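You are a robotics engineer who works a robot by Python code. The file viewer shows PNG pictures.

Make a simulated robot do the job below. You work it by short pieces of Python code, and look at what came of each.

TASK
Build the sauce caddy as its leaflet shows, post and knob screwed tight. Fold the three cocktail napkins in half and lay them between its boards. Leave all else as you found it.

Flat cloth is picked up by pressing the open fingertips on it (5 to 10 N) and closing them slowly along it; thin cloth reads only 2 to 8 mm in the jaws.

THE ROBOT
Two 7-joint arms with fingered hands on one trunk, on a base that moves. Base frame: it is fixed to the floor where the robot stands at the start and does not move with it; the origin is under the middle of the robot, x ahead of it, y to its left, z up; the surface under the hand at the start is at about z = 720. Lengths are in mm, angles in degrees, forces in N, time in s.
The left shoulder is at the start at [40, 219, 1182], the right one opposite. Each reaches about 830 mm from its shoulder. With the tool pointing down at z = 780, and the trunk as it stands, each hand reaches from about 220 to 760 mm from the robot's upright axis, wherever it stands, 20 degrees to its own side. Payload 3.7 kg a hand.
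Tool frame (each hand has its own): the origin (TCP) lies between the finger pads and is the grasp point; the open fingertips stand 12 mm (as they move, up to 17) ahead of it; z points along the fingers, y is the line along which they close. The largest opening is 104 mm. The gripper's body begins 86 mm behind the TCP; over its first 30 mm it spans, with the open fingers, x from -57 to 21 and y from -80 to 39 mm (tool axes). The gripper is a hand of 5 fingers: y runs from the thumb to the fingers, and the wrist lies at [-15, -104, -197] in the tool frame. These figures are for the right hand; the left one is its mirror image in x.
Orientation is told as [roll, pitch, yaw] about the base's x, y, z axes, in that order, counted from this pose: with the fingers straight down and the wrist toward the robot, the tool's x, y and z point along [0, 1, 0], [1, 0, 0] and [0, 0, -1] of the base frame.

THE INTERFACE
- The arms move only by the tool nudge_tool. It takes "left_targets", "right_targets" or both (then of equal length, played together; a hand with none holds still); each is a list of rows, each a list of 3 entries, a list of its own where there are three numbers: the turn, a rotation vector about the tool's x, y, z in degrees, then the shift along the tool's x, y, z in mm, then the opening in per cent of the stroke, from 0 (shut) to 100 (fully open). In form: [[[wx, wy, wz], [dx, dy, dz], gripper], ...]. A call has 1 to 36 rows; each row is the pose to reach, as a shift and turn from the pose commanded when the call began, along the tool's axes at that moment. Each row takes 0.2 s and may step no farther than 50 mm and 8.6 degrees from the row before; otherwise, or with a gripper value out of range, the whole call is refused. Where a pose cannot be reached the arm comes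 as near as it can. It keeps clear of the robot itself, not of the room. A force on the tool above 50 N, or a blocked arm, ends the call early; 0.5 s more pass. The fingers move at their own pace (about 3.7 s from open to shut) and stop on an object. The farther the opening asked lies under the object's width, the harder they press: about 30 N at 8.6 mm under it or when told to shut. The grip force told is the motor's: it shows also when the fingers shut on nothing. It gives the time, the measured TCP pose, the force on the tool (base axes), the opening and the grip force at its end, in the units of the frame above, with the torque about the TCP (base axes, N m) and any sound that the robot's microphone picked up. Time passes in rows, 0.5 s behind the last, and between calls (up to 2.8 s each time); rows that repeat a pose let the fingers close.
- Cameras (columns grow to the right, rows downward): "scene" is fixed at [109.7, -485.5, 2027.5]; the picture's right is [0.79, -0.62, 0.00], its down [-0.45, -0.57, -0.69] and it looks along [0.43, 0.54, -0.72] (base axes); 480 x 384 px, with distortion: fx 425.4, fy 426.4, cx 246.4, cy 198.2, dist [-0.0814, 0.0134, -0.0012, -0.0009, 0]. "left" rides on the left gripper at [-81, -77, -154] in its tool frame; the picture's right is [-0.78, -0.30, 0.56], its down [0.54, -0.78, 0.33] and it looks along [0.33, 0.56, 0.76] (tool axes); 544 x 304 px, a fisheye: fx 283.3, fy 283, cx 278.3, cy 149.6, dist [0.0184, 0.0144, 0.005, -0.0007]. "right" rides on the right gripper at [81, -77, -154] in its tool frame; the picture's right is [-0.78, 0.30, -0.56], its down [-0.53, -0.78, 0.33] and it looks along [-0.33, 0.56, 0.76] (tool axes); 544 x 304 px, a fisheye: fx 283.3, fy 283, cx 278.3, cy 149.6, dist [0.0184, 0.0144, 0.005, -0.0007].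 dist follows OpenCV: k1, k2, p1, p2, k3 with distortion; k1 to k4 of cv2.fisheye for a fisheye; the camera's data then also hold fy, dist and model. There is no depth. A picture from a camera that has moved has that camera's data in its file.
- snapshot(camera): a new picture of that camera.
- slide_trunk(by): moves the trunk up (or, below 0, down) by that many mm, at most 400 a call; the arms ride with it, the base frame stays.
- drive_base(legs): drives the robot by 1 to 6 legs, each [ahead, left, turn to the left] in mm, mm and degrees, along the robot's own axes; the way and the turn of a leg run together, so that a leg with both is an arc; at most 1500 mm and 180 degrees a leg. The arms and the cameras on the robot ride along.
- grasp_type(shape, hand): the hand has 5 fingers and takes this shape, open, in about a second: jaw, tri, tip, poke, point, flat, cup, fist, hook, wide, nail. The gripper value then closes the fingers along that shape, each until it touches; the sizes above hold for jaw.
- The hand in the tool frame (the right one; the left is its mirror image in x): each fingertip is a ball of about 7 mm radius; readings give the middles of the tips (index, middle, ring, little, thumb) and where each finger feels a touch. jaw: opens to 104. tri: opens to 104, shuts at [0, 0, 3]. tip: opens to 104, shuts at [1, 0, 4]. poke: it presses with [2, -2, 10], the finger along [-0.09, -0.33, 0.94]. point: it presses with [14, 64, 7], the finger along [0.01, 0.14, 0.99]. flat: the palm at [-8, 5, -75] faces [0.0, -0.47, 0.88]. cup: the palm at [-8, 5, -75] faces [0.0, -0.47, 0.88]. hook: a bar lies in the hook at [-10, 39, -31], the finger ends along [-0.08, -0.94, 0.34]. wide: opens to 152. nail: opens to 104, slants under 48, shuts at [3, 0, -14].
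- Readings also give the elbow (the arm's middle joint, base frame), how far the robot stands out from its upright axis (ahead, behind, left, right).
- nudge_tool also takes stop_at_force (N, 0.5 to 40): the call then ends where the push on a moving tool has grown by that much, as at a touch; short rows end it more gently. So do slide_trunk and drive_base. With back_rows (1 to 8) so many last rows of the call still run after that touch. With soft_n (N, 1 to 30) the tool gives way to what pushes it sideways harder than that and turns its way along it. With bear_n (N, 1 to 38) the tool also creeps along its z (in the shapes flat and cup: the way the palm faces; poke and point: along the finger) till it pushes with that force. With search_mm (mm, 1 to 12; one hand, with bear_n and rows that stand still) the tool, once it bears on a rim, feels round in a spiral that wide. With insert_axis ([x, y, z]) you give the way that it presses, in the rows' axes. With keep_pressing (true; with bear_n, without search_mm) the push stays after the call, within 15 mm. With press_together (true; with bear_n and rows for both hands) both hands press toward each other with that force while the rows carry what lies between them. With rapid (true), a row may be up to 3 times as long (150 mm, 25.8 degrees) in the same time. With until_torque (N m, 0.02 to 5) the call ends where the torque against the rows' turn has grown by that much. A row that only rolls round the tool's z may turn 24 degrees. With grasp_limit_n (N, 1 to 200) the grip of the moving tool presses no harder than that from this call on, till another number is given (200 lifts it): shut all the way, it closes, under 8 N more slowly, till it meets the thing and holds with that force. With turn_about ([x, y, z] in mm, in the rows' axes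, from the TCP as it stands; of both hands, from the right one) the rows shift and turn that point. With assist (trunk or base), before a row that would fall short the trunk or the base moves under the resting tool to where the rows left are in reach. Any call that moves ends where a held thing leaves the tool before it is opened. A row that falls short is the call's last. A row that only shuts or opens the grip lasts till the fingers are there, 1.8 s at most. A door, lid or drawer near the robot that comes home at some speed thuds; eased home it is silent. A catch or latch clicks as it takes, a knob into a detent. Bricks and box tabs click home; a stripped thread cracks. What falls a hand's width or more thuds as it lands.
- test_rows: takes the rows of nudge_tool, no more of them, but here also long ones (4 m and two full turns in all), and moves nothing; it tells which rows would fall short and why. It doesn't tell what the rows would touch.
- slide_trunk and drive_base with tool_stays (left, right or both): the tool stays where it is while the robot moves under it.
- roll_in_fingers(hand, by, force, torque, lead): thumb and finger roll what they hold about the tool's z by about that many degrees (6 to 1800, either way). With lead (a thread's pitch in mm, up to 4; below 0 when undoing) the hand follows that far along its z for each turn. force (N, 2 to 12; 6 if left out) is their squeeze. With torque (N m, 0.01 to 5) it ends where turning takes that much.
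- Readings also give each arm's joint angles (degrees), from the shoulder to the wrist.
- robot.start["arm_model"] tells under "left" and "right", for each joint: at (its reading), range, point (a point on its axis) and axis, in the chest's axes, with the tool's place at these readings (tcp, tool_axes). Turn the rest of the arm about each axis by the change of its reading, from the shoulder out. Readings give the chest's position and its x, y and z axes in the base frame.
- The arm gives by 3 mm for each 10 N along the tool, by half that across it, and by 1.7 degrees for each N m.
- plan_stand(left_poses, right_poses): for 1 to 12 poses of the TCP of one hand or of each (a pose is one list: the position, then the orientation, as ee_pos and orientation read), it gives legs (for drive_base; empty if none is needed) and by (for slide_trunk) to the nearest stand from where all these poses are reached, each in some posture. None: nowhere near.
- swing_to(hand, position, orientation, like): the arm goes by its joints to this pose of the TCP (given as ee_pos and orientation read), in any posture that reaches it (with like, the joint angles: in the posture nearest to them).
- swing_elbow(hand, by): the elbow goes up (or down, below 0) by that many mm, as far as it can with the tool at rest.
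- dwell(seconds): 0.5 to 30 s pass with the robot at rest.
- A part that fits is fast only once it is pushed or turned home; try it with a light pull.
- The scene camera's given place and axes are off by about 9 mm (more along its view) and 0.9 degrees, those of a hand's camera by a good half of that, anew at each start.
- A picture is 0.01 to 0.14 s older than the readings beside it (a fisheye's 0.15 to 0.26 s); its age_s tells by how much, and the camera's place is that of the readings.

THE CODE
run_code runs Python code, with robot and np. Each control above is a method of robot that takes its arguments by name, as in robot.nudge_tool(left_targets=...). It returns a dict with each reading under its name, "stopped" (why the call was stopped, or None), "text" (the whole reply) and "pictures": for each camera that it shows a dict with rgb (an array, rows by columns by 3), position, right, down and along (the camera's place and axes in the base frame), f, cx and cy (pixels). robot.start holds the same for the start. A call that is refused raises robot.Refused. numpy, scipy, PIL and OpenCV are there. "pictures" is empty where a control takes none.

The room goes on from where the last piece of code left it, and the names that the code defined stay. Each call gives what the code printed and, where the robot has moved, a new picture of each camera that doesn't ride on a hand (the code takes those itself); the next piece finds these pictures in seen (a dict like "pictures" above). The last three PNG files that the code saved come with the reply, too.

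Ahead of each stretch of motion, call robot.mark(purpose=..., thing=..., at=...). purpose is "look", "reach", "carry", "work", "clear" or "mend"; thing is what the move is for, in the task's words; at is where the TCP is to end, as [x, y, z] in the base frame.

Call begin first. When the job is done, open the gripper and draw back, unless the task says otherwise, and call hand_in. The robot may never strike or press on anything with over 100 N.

Request:
begin()

```text
The code runs in /workdir/runs/start0.
time_s: 0.0
left_ee_pos: [297.5, 206.8, 1373.9]
left_orientation: [-0.2, -0.3, -0.2]
left_ft_force: [0.0, 0.0, 0.0]
left_ft_torque: [0.0, 0.0, 0.0]
left_width: 103.7
left_grasp_force: 0.0
left_shape: jaw
left_fingertips: [[-6.0, 58.1, 2.8], [11.4, 58.6, 4.6], [28.2, 60.2, 0.1], [42.9, 56.8, -19.1], [0.1, -58.6, 2.1]]
left_joint angles: [4.2, 137.2, 54.9, 101.5, 129.4, -91.3, 46.3]
left_elbow: [33.0, 423.0, 1426.1]
right_ee_pos: [484.1, -68.9, 1335.3]
right_orientation: [0.3, 0.2, -0.3]
right_ft_force: [0.0, 0.0, 0.0]
right_ft_torque: [0.0, 0.0, 0.0]
right_width: 103.7
right_grasp_force: 0.0
right_shape: jaw
right_fingertips: [[6.1, 57.5, 2.8], [-10.2, 58.9, 3.8], [-28.9, 58.6, -0.1], [-42.7, 56.7, -18.8], [-0.3, -58.7, 2.0]]
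right_joint angles: [134.4, 20.9, -87.2, 75.9, 95.6, -96.9, 55.9]
right_elbow: [255.9, -314.0, 1394.8]
trunk travel left (down, up): [-419.0, 53.0]
robot x, y, heading: [2.5, 0.5, -0.1]
stands out: [560.0, 330.0, 500.0, 380.0]
chest position: [1.3, 1.0, 1181.6]
chest axes: [[1.0, 0.0, -0.0011], [0.0, 1.0, -0.0007], [0.0011, 0.0007, 1.0]]
at 0 s; pictures: scene
```

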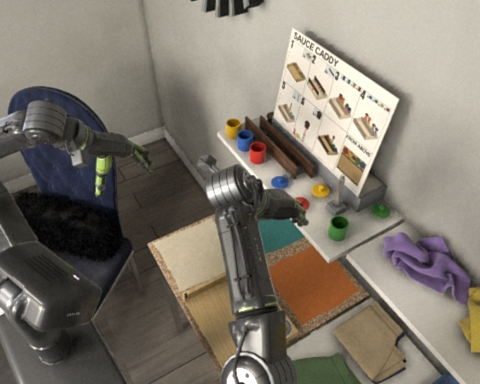

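```python
import cv2, json
from PIL import Image
print(robot.start.keys())
print(robot.start.get("arm_model"))
P={}
for c in ["scene","left","right"]:
    r=robot.snapshot(c)
    print(r['text'])
    p=r['pictures'][c]; P[c]=p
    print({k:v for k,v in p.items() if k!='rgb'})
    im=Image.fromarray(p['rgb']); im=im.resize((im.width*3,im.height*3),Image.LANCZOS); im.save(f"{c}.png")
```

```text
dict_keys(['stopped', 'text', 'time_s', 'left_ee_pos', 'left_orientation', 'left_ft_force', 'left_ft_torque', 'left_width', 'left_grasp_force', 'left_shape', 'left_fingertips', 'left_joint angles', 'left_elbow', 'right_ee_pos', 'right_orientation', 'right_ft_force', 'right_ft_torque', 'right_width', 'right_grasp_force', 'right_shape', 'right_fingertips', 'right_joint angles', 'right_elbow', 'trunk travel left (down, up)', 'robot x, y, heading', 'stands out', 'chest position', 'chest axes', 'pictures', 'arm_model'])
{'left': {'at': [4.23, 137.16, 54.92, 101.47, 129.43, -91.34, 46.28], 'range': [[-66.0, 170.0], [-23.0, 147.0], [-147.0, 147.0], [2.0, 144.0], [-164.0, 164.0], [-115.0, 115.0], [-172.0, 172.0]], 'point': [[38.8, 149.7, 0.7], [38.8, 218.3, 0.8], [33.6, 282.9, 70.4], [32.0, 421.8, 244.8], [82.9, 364.9, 302.8], [188.8, 220.8, 390.4], [222.2, 220.6, 346.7]], 'axis': [[0.0, -1.0, -0.0007], [0.9972, -0.0001, 0.0748], [0.0548, -0.6794, -0.7317], [0.8452, 0.4217, -0.3282], [-0.5318, 0.7236, -0.4399], [-0.577, -0.6899, -0.4372], [-0.6073, 0.0044, 0.7945]], 'slides': [False, False, False, False, False, False, False], 'tcp': [294.5, 204.9, 193.9], 'tool_axes': [[0.0041, 1.0, -0.0024], [1.0, -0.0041, 0.0068], [0.0068, -0.0025, -1.0]]}, 'right': {'at': [134.38, 20.9, -87.22, 75.87, 95.56, -96.89, 55.95], 'range': [[-66.0, 170.0], [-23.0, 147.0], [-147.0, 147.0], [2.0, 144.0], [-164.0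, 164.0], [-115.0, 115.0], [-172.0, 172.0]], 'point': [[38.8, -151.5, 0.5], [38.8, -220.0, 0.5], [102.2, -254.0, 62.7], [254.7, -314.7, 213.6], [301.9, -249.6, 265.7], [376.9, -86.8, 352.5], [409.9, -86.7, 308.5]], 'axis': [[0.0, -1.0, -0.0007], [0.7002, 0.0005, -0.714], [0.667, -0.3573, 0.6538], [-0.7117, -0.0459, 0.7009], [0.3765, 0.8175, 0.4359], [0.6592, -0.567, 0.4939], [0.601, 0.0026, -0.7992]], 'slides': [False, False, False, False, False, False, False], 'tcp': [481.2, -70.9, 155.2], 'tool_axes': [[0.0052, 1.0, 0.0072], [1.0, -0.0052, -0.001], [-0.0009, 0.0072, -1.0]]}}
Traceback (most recent call last):
  File "code1", line 8, in <module>
    r=robot.snapshot(c)
TypeError: Robot.__getattr__.<locals>.call() takes 0 positional arguments but 1 was given
at 0 s; pictures: none, as the robot has not moved
```

```python
P={}
for c in ["scene","left","right"]:
    r=robot.snapshot(camera=c)
    print(r['text'])
    p=r['pictures'][c]; P[c]=p
    print({k:v for k,v in p.items() if k!='rgb'})
    im=Image.fromarray(p['rgb']); im=im.resize((im.width*3,im.height*3),Image.LANCZOS); im.save(f"{c}.png")
```

```text
taken
{'position': array([ 109.7, -485.5, 2027.5]), 'right': array([ 0.7871, -0.6168,  0.    ]), 'down': array([-0.4462, -0.5694, -0.6905]), 'along': array([ 0.4259,  0.5435, -0.7234]), 'f': 425.4, 'cx': 246.4, 'cy': 198.2, 'fy': 426.4, 'dist': array([-0.0814,  0.0134, -0.0012, -0.0009,  0.    ]), 'model': 'radial', 'age_s': 0.046}
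taken
{'position': array([ 218.9,  126.6, 1529. ]), 'right': array([-0.2971, -0.7769, -0.5551]), 'down': array([-0.7731,  0.5369, -0.3377]), 'along': array([ 0.5604,  0.3288, -0.7601]), 'f': 283.3, 'cx': 278.3, 'cy': 149.6, 'fy': 283.0, 'dist': array([ 0.0184,  0.0144,  0.005 , -0.0007]), 'model': 'fisheye', 'age_s': 0.223}
taken
{'position': array([ 407.9,   11.4, 1490.8]), 'right': array([ 0.2937, -0.781 ,  0.5511]), 'down': array([-0.7807, -0.5287, -0.3331]), 'along': array([ 0.5515, -0.3324, -0.765 ]), 'f': 283.3, 'cx': 278.3, 'cy': 149.6, 'fy': 283.0, 'dist': array([ 0.0184,  0.0144,  0.005 , -0.0007]), 'model': 'fisheye', 'age_s': 0.197}
at 0 s; pictures: scene.png, left.png, right.png
```

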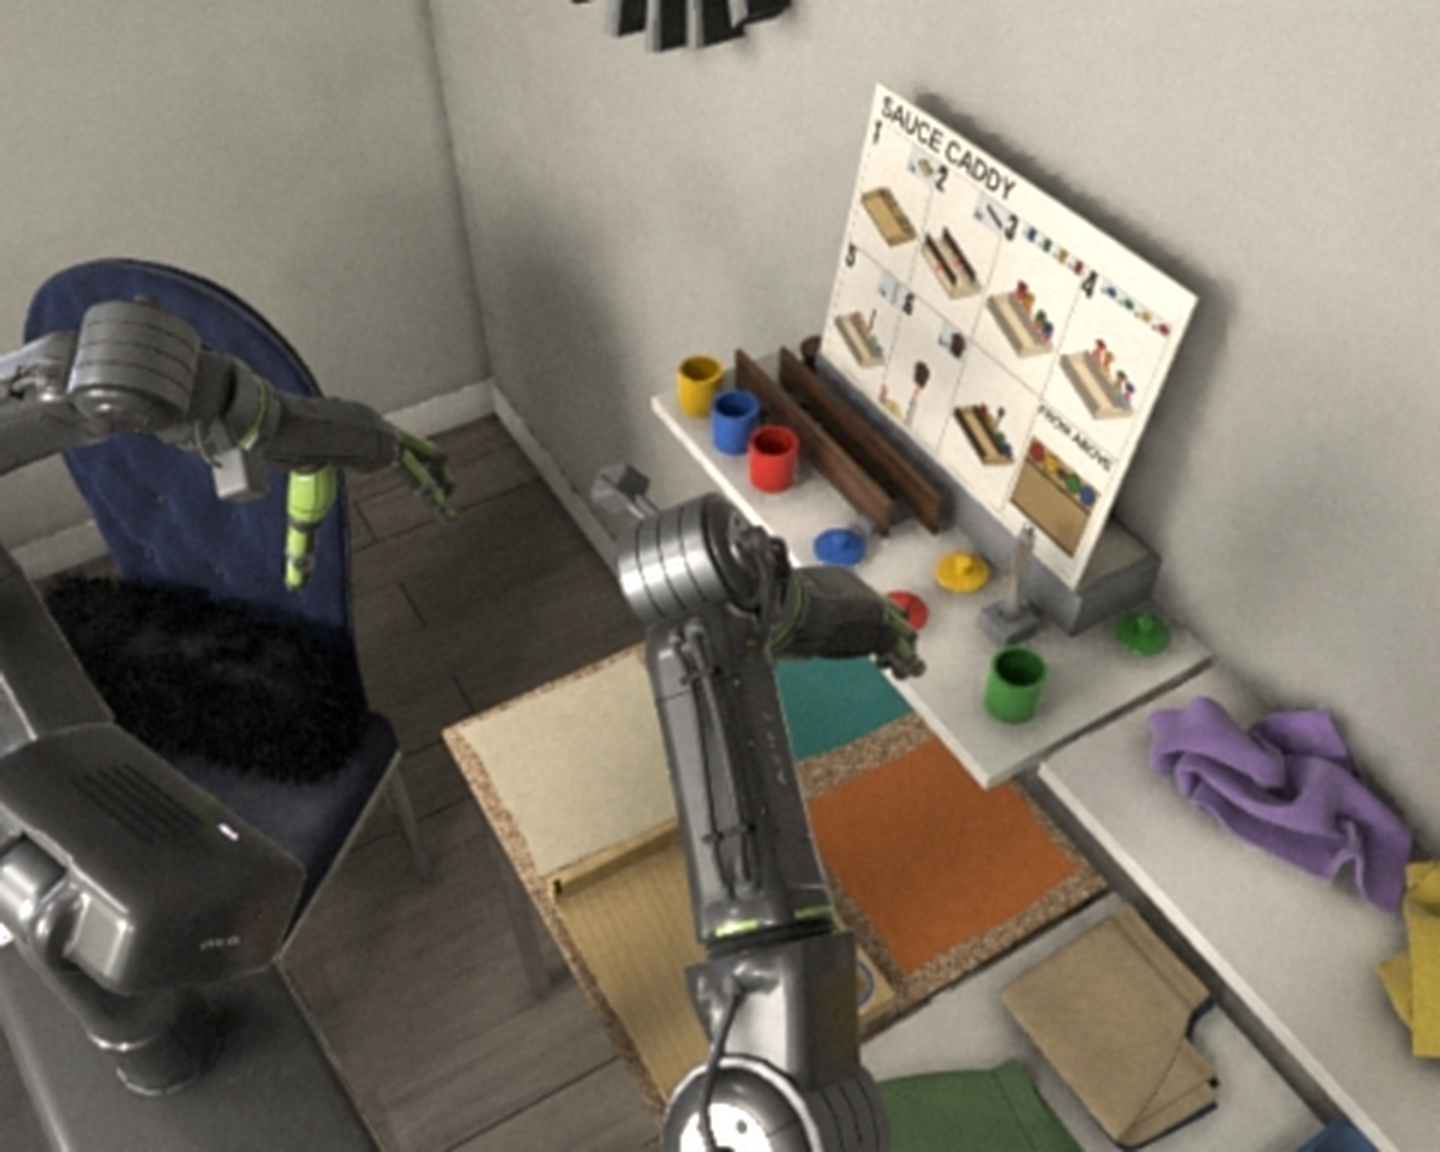

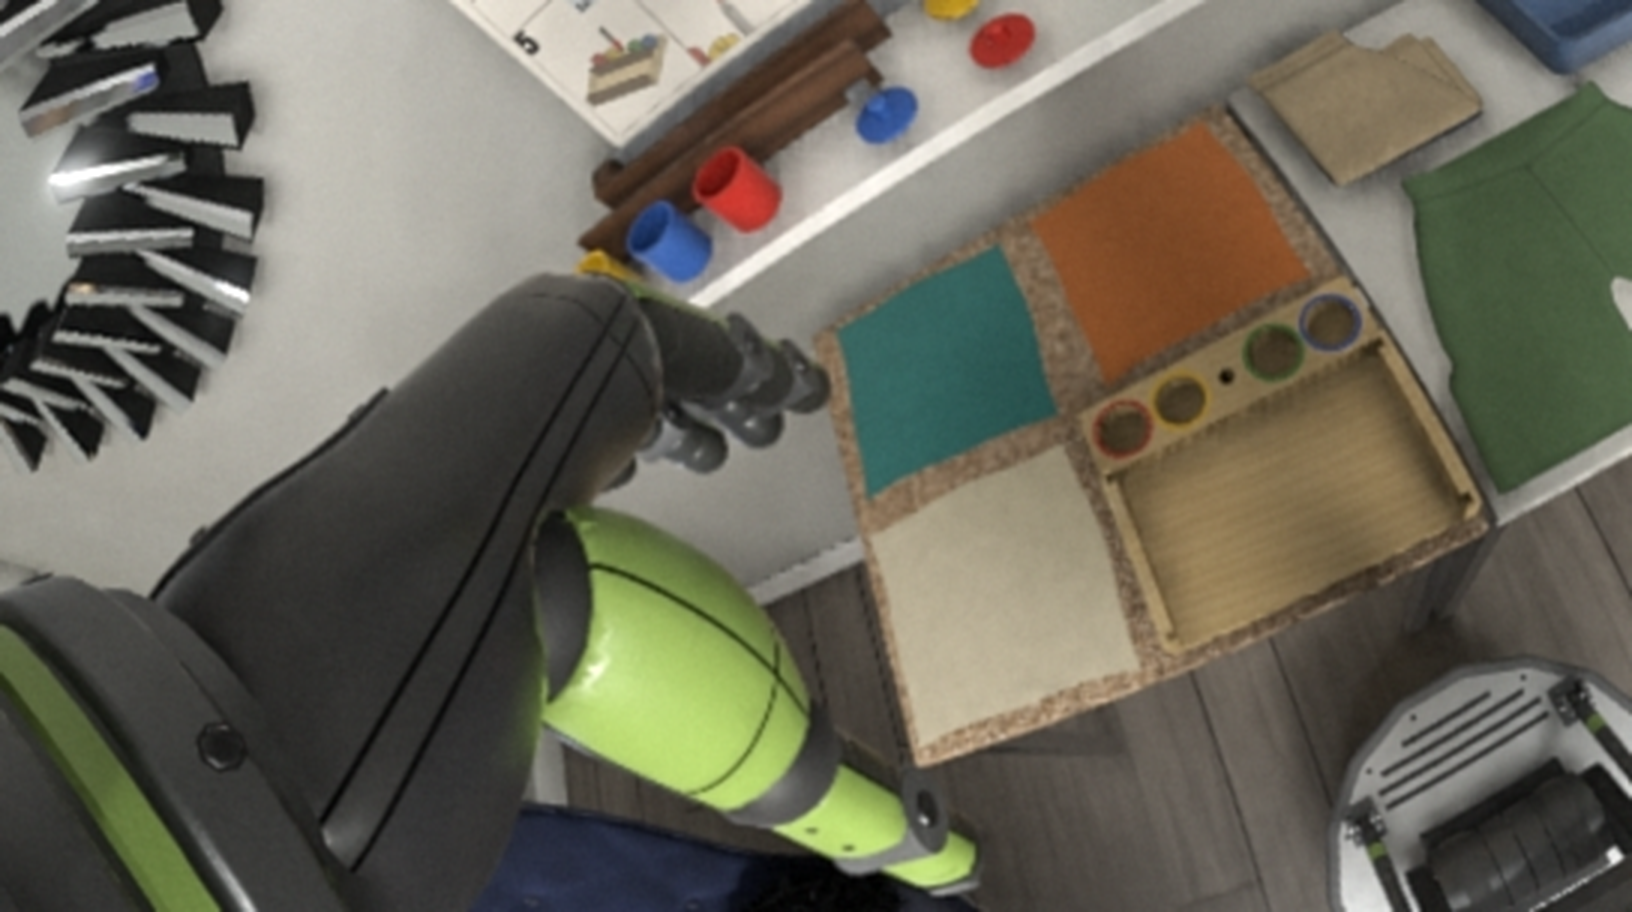

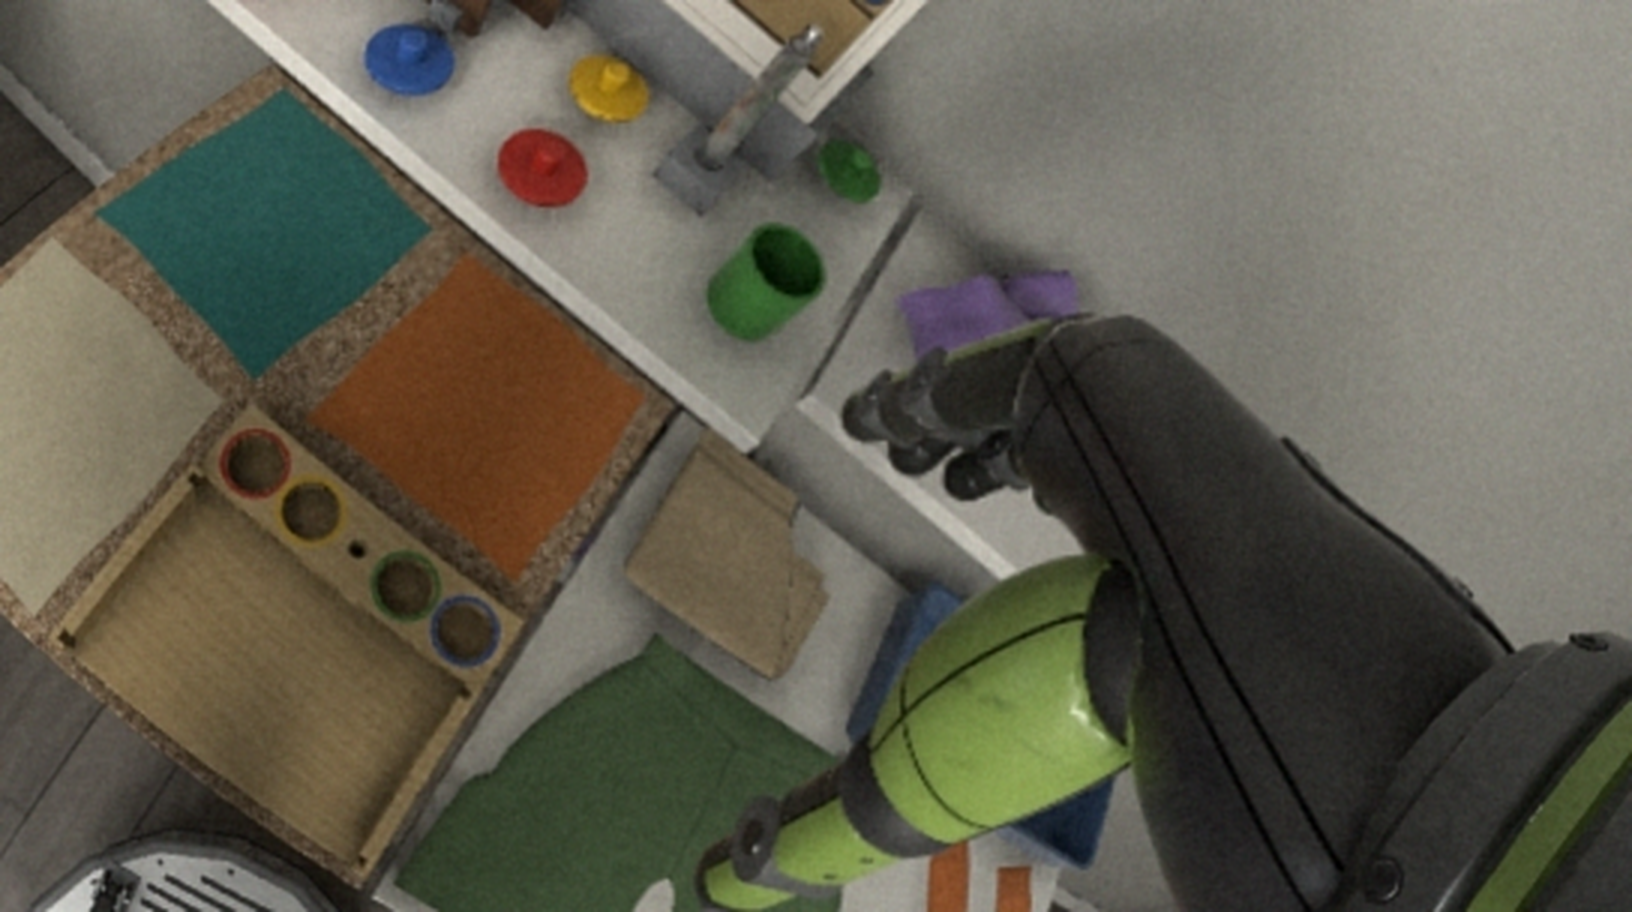

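```python
import numpy as np
from scipy.spatial.transform import Rotation as Rot
def snap(c,n=6):
    ims=[];p=None
    for i in range(n):
        p=robot.snapshot(camera=c)['pictures'][c]; ims.append(p['rgb'].astype(np.float32))
    p=dict(p); p['rgb']=np.mean(ims,0); return p
def K(p): return np.array([[p['f'],0,p['cx']],[0,p['fy'],p['cy']],[0,0,1.]])
def Rc(p):
    M=np.array([p['right'],p['down'],p['along']]); U,S,Vt=np.linalg.svd(M); return U@Vt
def proj(p,X):
    X=np.atleast_2d(np.array(X,float)); Y=(X-p['position'])@Rc(p).T
    if p['model']=='fisheye':
        r=np.hypot(Y[:,0],Y[:,1]); th=np.arctan2(r,Y[:,2]); k=p['dist']
        td=th*(1+k[0]*th**2+k[1]*th**4+k[2]*th**6+k[3]*th**8); s=td/np.maximum(r,1e-9)
        return np.c_[p['f']*Y[:,0]*s+p['cx'],p['fy']*Y[:,1]*s+p['cy']]
    x=Y[:,0]/Y[:,2];y=Y[:,1]/Y[:,2];k1,k2,p1,p2,k3=p['dist'];r2=x*x+y*y
    d=1+k1*r2+k2*r2**2+k3*r2**3
    return np.c_[p['f']*(x*d+2*p1*x*y+p2*(r2+2*x*x))+p['cx'],p['fy']*(y*d+p1*(r2+2*y*y)+2*p2*x*y)+p['cy']]
def ray(p,uv):
    uv=np.array(uv,float).reshape(-1,1,2)
    if p['model']=='fisheye':
        q=(uv.reshape(-1,2)-[p['cx'],p['cy']])/[p['f'],p['fy']]; td=np.linalg.norm(q,axis=1); th=td.copy(); k=p['dist']
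        for i in range(20): th=td/(1+k[0]*th**2+k[1]*th**4+k[2]*th**6+k[3]*th**8)
        d=np.c_[q/np.maximum(td,1e-9)[:,None]*np.sin(th)[:,None],np.cos(th)]
    else:
        q=cv2.undistortPoints(uv,K(p),np.array(p['dist'])).reshape(-1,2); d=np.c_[q,np.ones(len(q))]
    d=d@Rc(p); return d/np.linalg.norm(d,axis=1)[:,None]
def onz(p,uv,z):
    d=ray(p,uv); t=(z-p['position'][2])/d[:,2]; return p['position']+d*t[:,None]
def tri(obs):
    A=np.zeros((3,3));b=np.zeros(3)
    for p,uv in obs:
        d=ray(p,uv)[0];M=np.eye(3)-np.outer(d,d);A+=M;b+=M@p['position']
    X=np.linalg.solve(A,b)
    return X,[float(np.linalg.norm(np.cross(X-p['position'],ray(p,uv)[0]))) for p,uv in obs]
def crop(p,box,s,name,grid=10,gain=1.0):
    x0,y0,x1,y1=box
    M=np.array([[1/s,0,x0],[0,1/s,y0]],float)
    im=cv2.warpAffine(p['rgb'].astype(np.float32),M,(int((x1-x0)*s),int((y1-y0)*s)),flags=cv2.INTER_CUBIC|cv2.WARP_INVERSE_MAP)
    im=np.clip(im*gain,0,255).astype(np.uint8).copy()
    if grid:
        for x in range(int(np.ceil(x0/grid))*grid,int(x1),grid):
            cv2.line(im,(int((x-x0)*s),0),(int((x-x0)*s),8),(255,0,255),1); cv2.putText(im,str(x),(int((x-x0)*s)+2,20),0,0.4,(255,0,255),1)
        for y in range(int(np.ceil(y0/grid))*grid,int(y1),grid):
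            cv2.line(im,(0,int((y-y0)*s)),(8,int((y-y0)*s)),(255,0,255),1); cv2.putText(im,str(y),(10,int((y-y0)*s)+4),0,0.4,(255,0,255),1)
    if name: Image.fromarray(im).save(name)
    return im
def plane(p,o,u,v,W,H,s):
    a,b=np.meshgrid(np.arange(int(W*s))/s,np.arange(int(H*s))/s)
    X=np.array(o,float)+a.reshape(-1,1)*np.array(u)+b.reshape(-1,1)*np.array(v)
    uv=proj(p,X).astype(np.float32).reshape(a.shape+(2,))
    return np.clip(cv2.remap(p['rgb'].astype(np.float32),uv[...,0],uv[...,1],cv2.INTER_CUBIC),0,255).astype(np.uint8)
def top(p,z,xr,yr,s,name=None,grid=50,gain=1.0):
    im=plane(p,[xr[1],yr[1],z],[0,-1,0],[-1,0,0],yr[1]-yr[0],xr[1]-xr[0],s)
    im=np.clip(im*gain,0,255).astype(np.uint8).copy()
    if grid:
        ov=im.copy()
        for x in range(int(np.ceil(xr[0]/grid))*grid,int(xr[1])+1,grid):
            r=int((xr[1]-x)*s); cv2.line(ov,(0,r),(im.shape[1],r),(255,255,255),1)
        for y in range(int(np.ceil(yr[0]/grid))*grid,int(yr[1])+1,grid):
            c=int((yr[1]-y)*s); cv2.line(ov,(c,0),(c,im.shape[0]),(255,255,255),1)
        im=cv2.addWeighted(ov,0.3,im,0.7,0)
        for x in range(int(np.ceil(xr[0]/grid))*grid,int(xr[1])+1,grid):
            cv2.putText(im,str(x),(2,int((xr[1]-x)*s)-2),0,0.45,(255,0,255),1)
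        for y in range(int(np.ceil(yr[0]/grid))*grid,int(yr[1])+1,grid):
            cv2.putText(im,str(y),(int((yr[1]-y)*s)+2,14),0,0.45,(255,0,255),1)
    if name: Image.fromarray(im).save(name)
    return im
S0=snap('scene',16);L0=snap('left',12);R0=snap('right',12)
src=np.float32([[292.5,28],[399,99.5],[358.5,195.5],[272,118]])
Hm=cv2.getPerspectiveTransform(src,np.float32([[20,20],[1480,20],[1480,1020],[20,1020]]))
im=cv2.warpPerspective(S0['rgb'],Hm,(1500,1040),flags=cv2.INTER_LANCZOS4)
Image.fromarray(np.clip(im,0,255).astype(np.uint8)).save('leaf.png')
crop(S0,(205,95,415,265),7,'s.png')
top(L0,720,(180,800),(-350,350),2,'t.png')
```

```text
at 0 s; pictures: leaf.png, s.png, t.png
```

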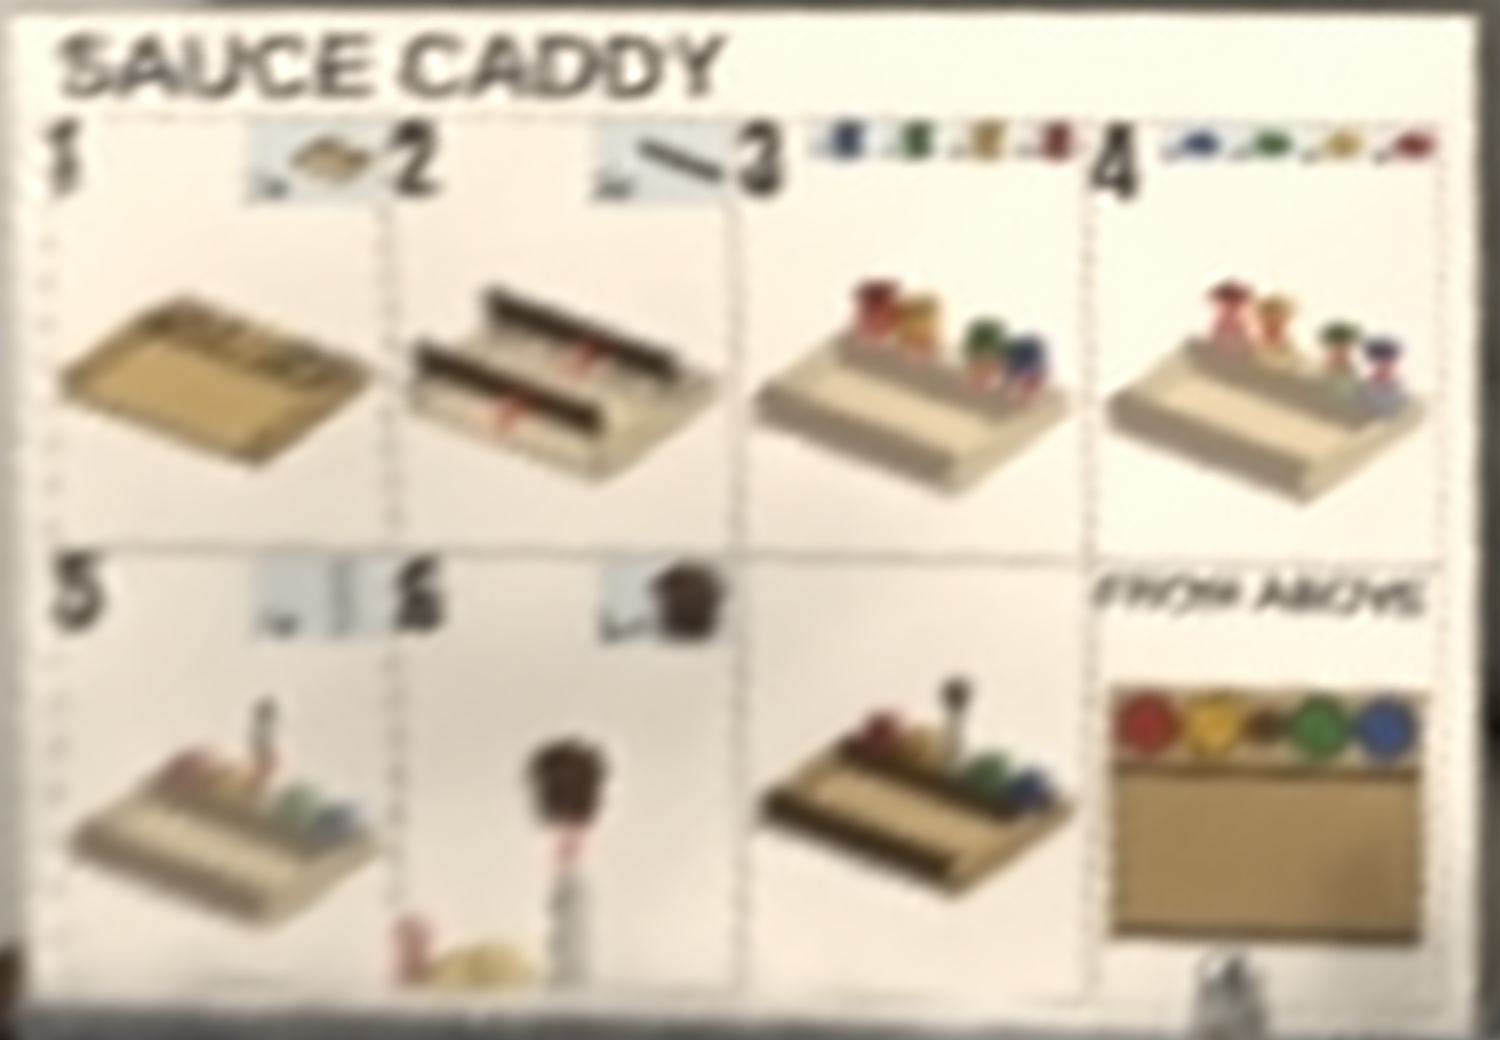

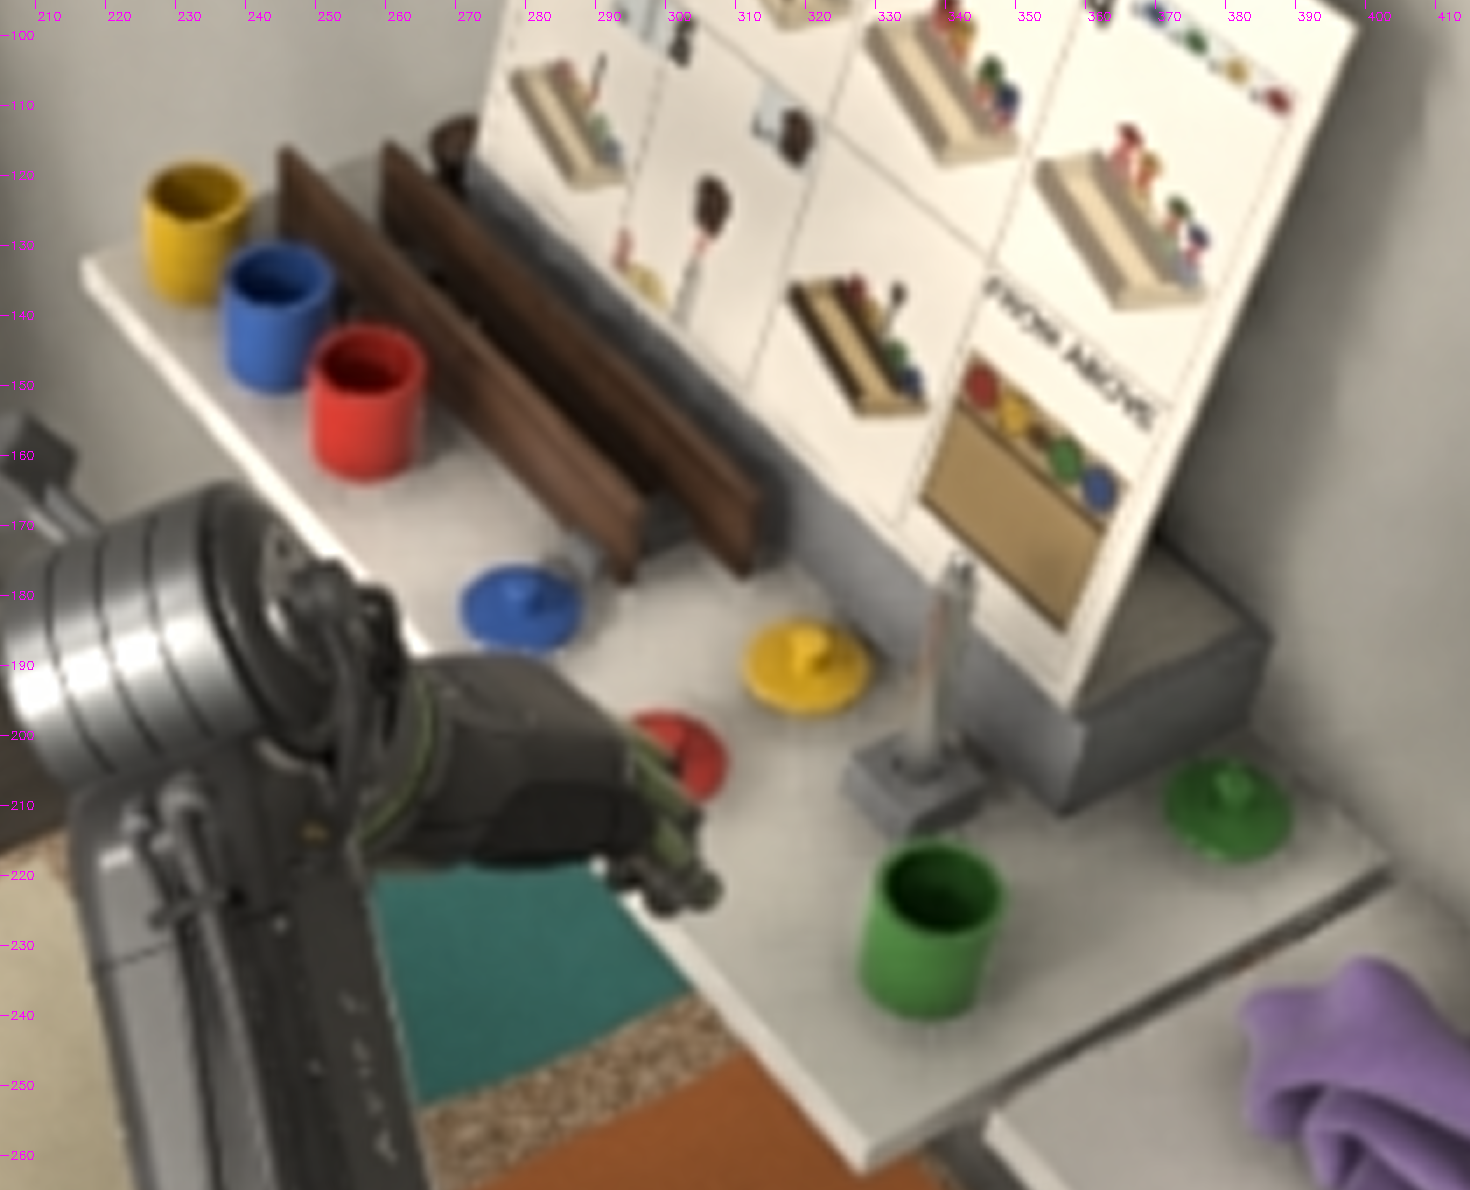

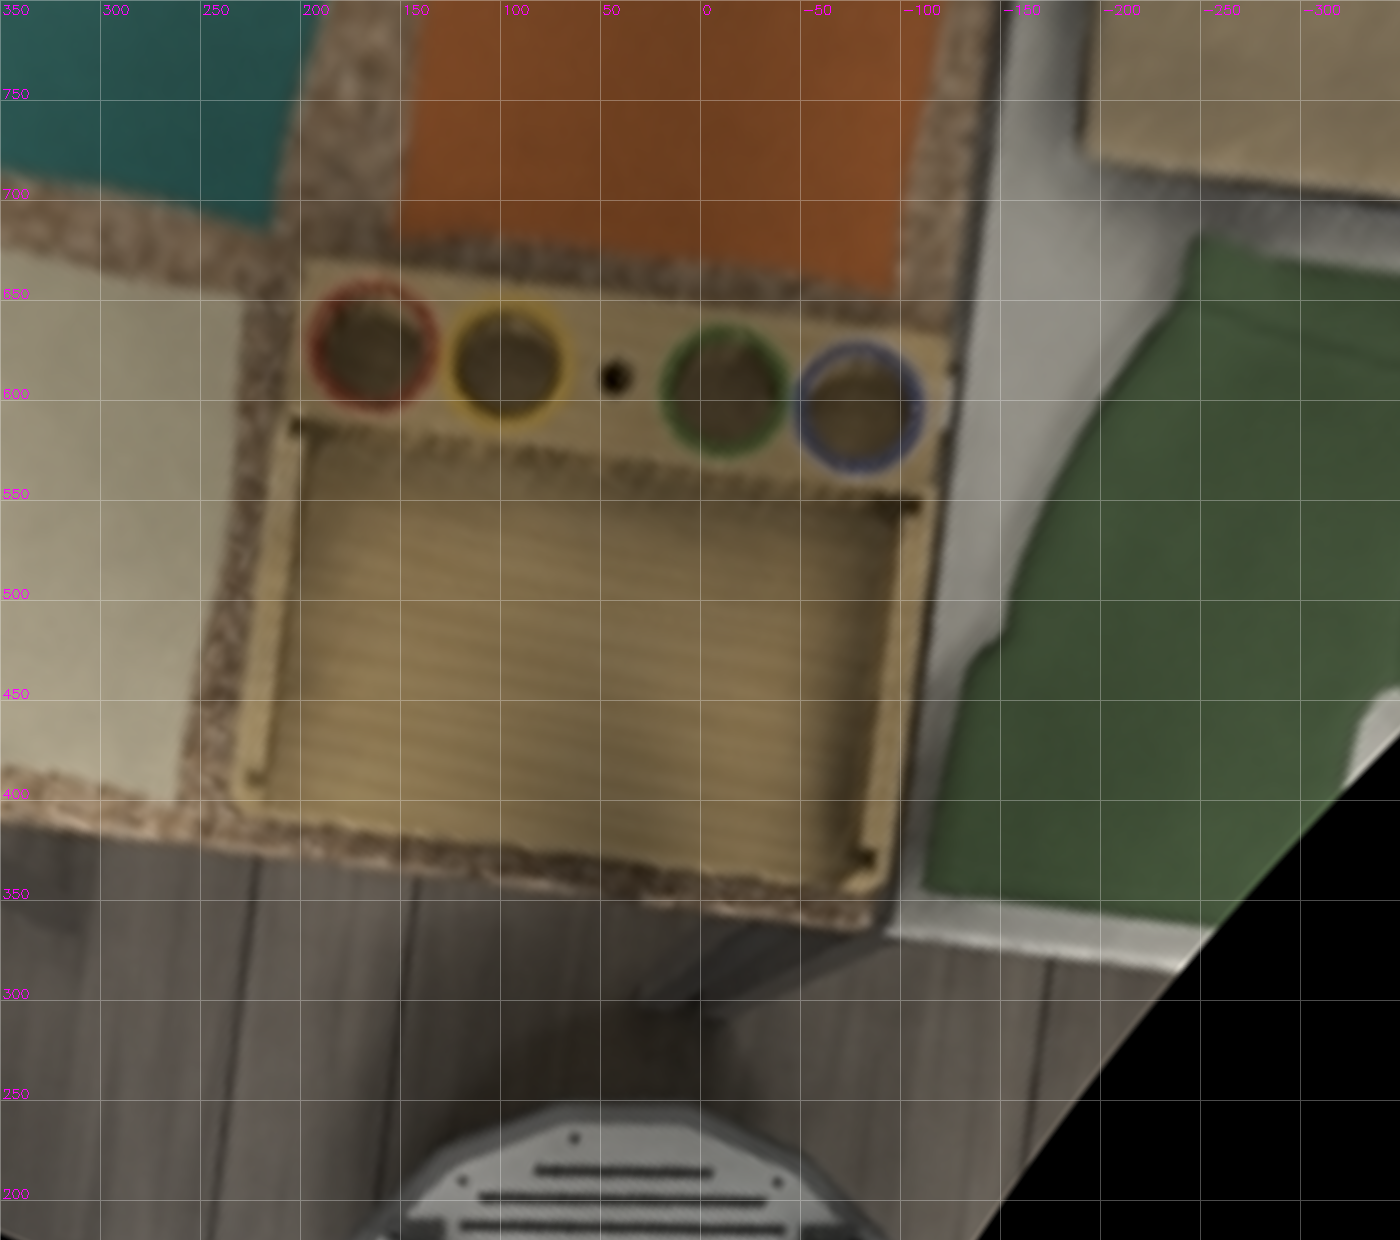

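```python
crop(L0,(265,25,505,260),6,'l.png',gain=1.2)
crop(R0,(0,0,310,304),4.5,'r.png',gain=1.4)
crop(L0,(170,0,400,120),7,'l2.png',gain=1.2)
```

```text
at 0 s; pictures: l.png, r.png, l2.png
```

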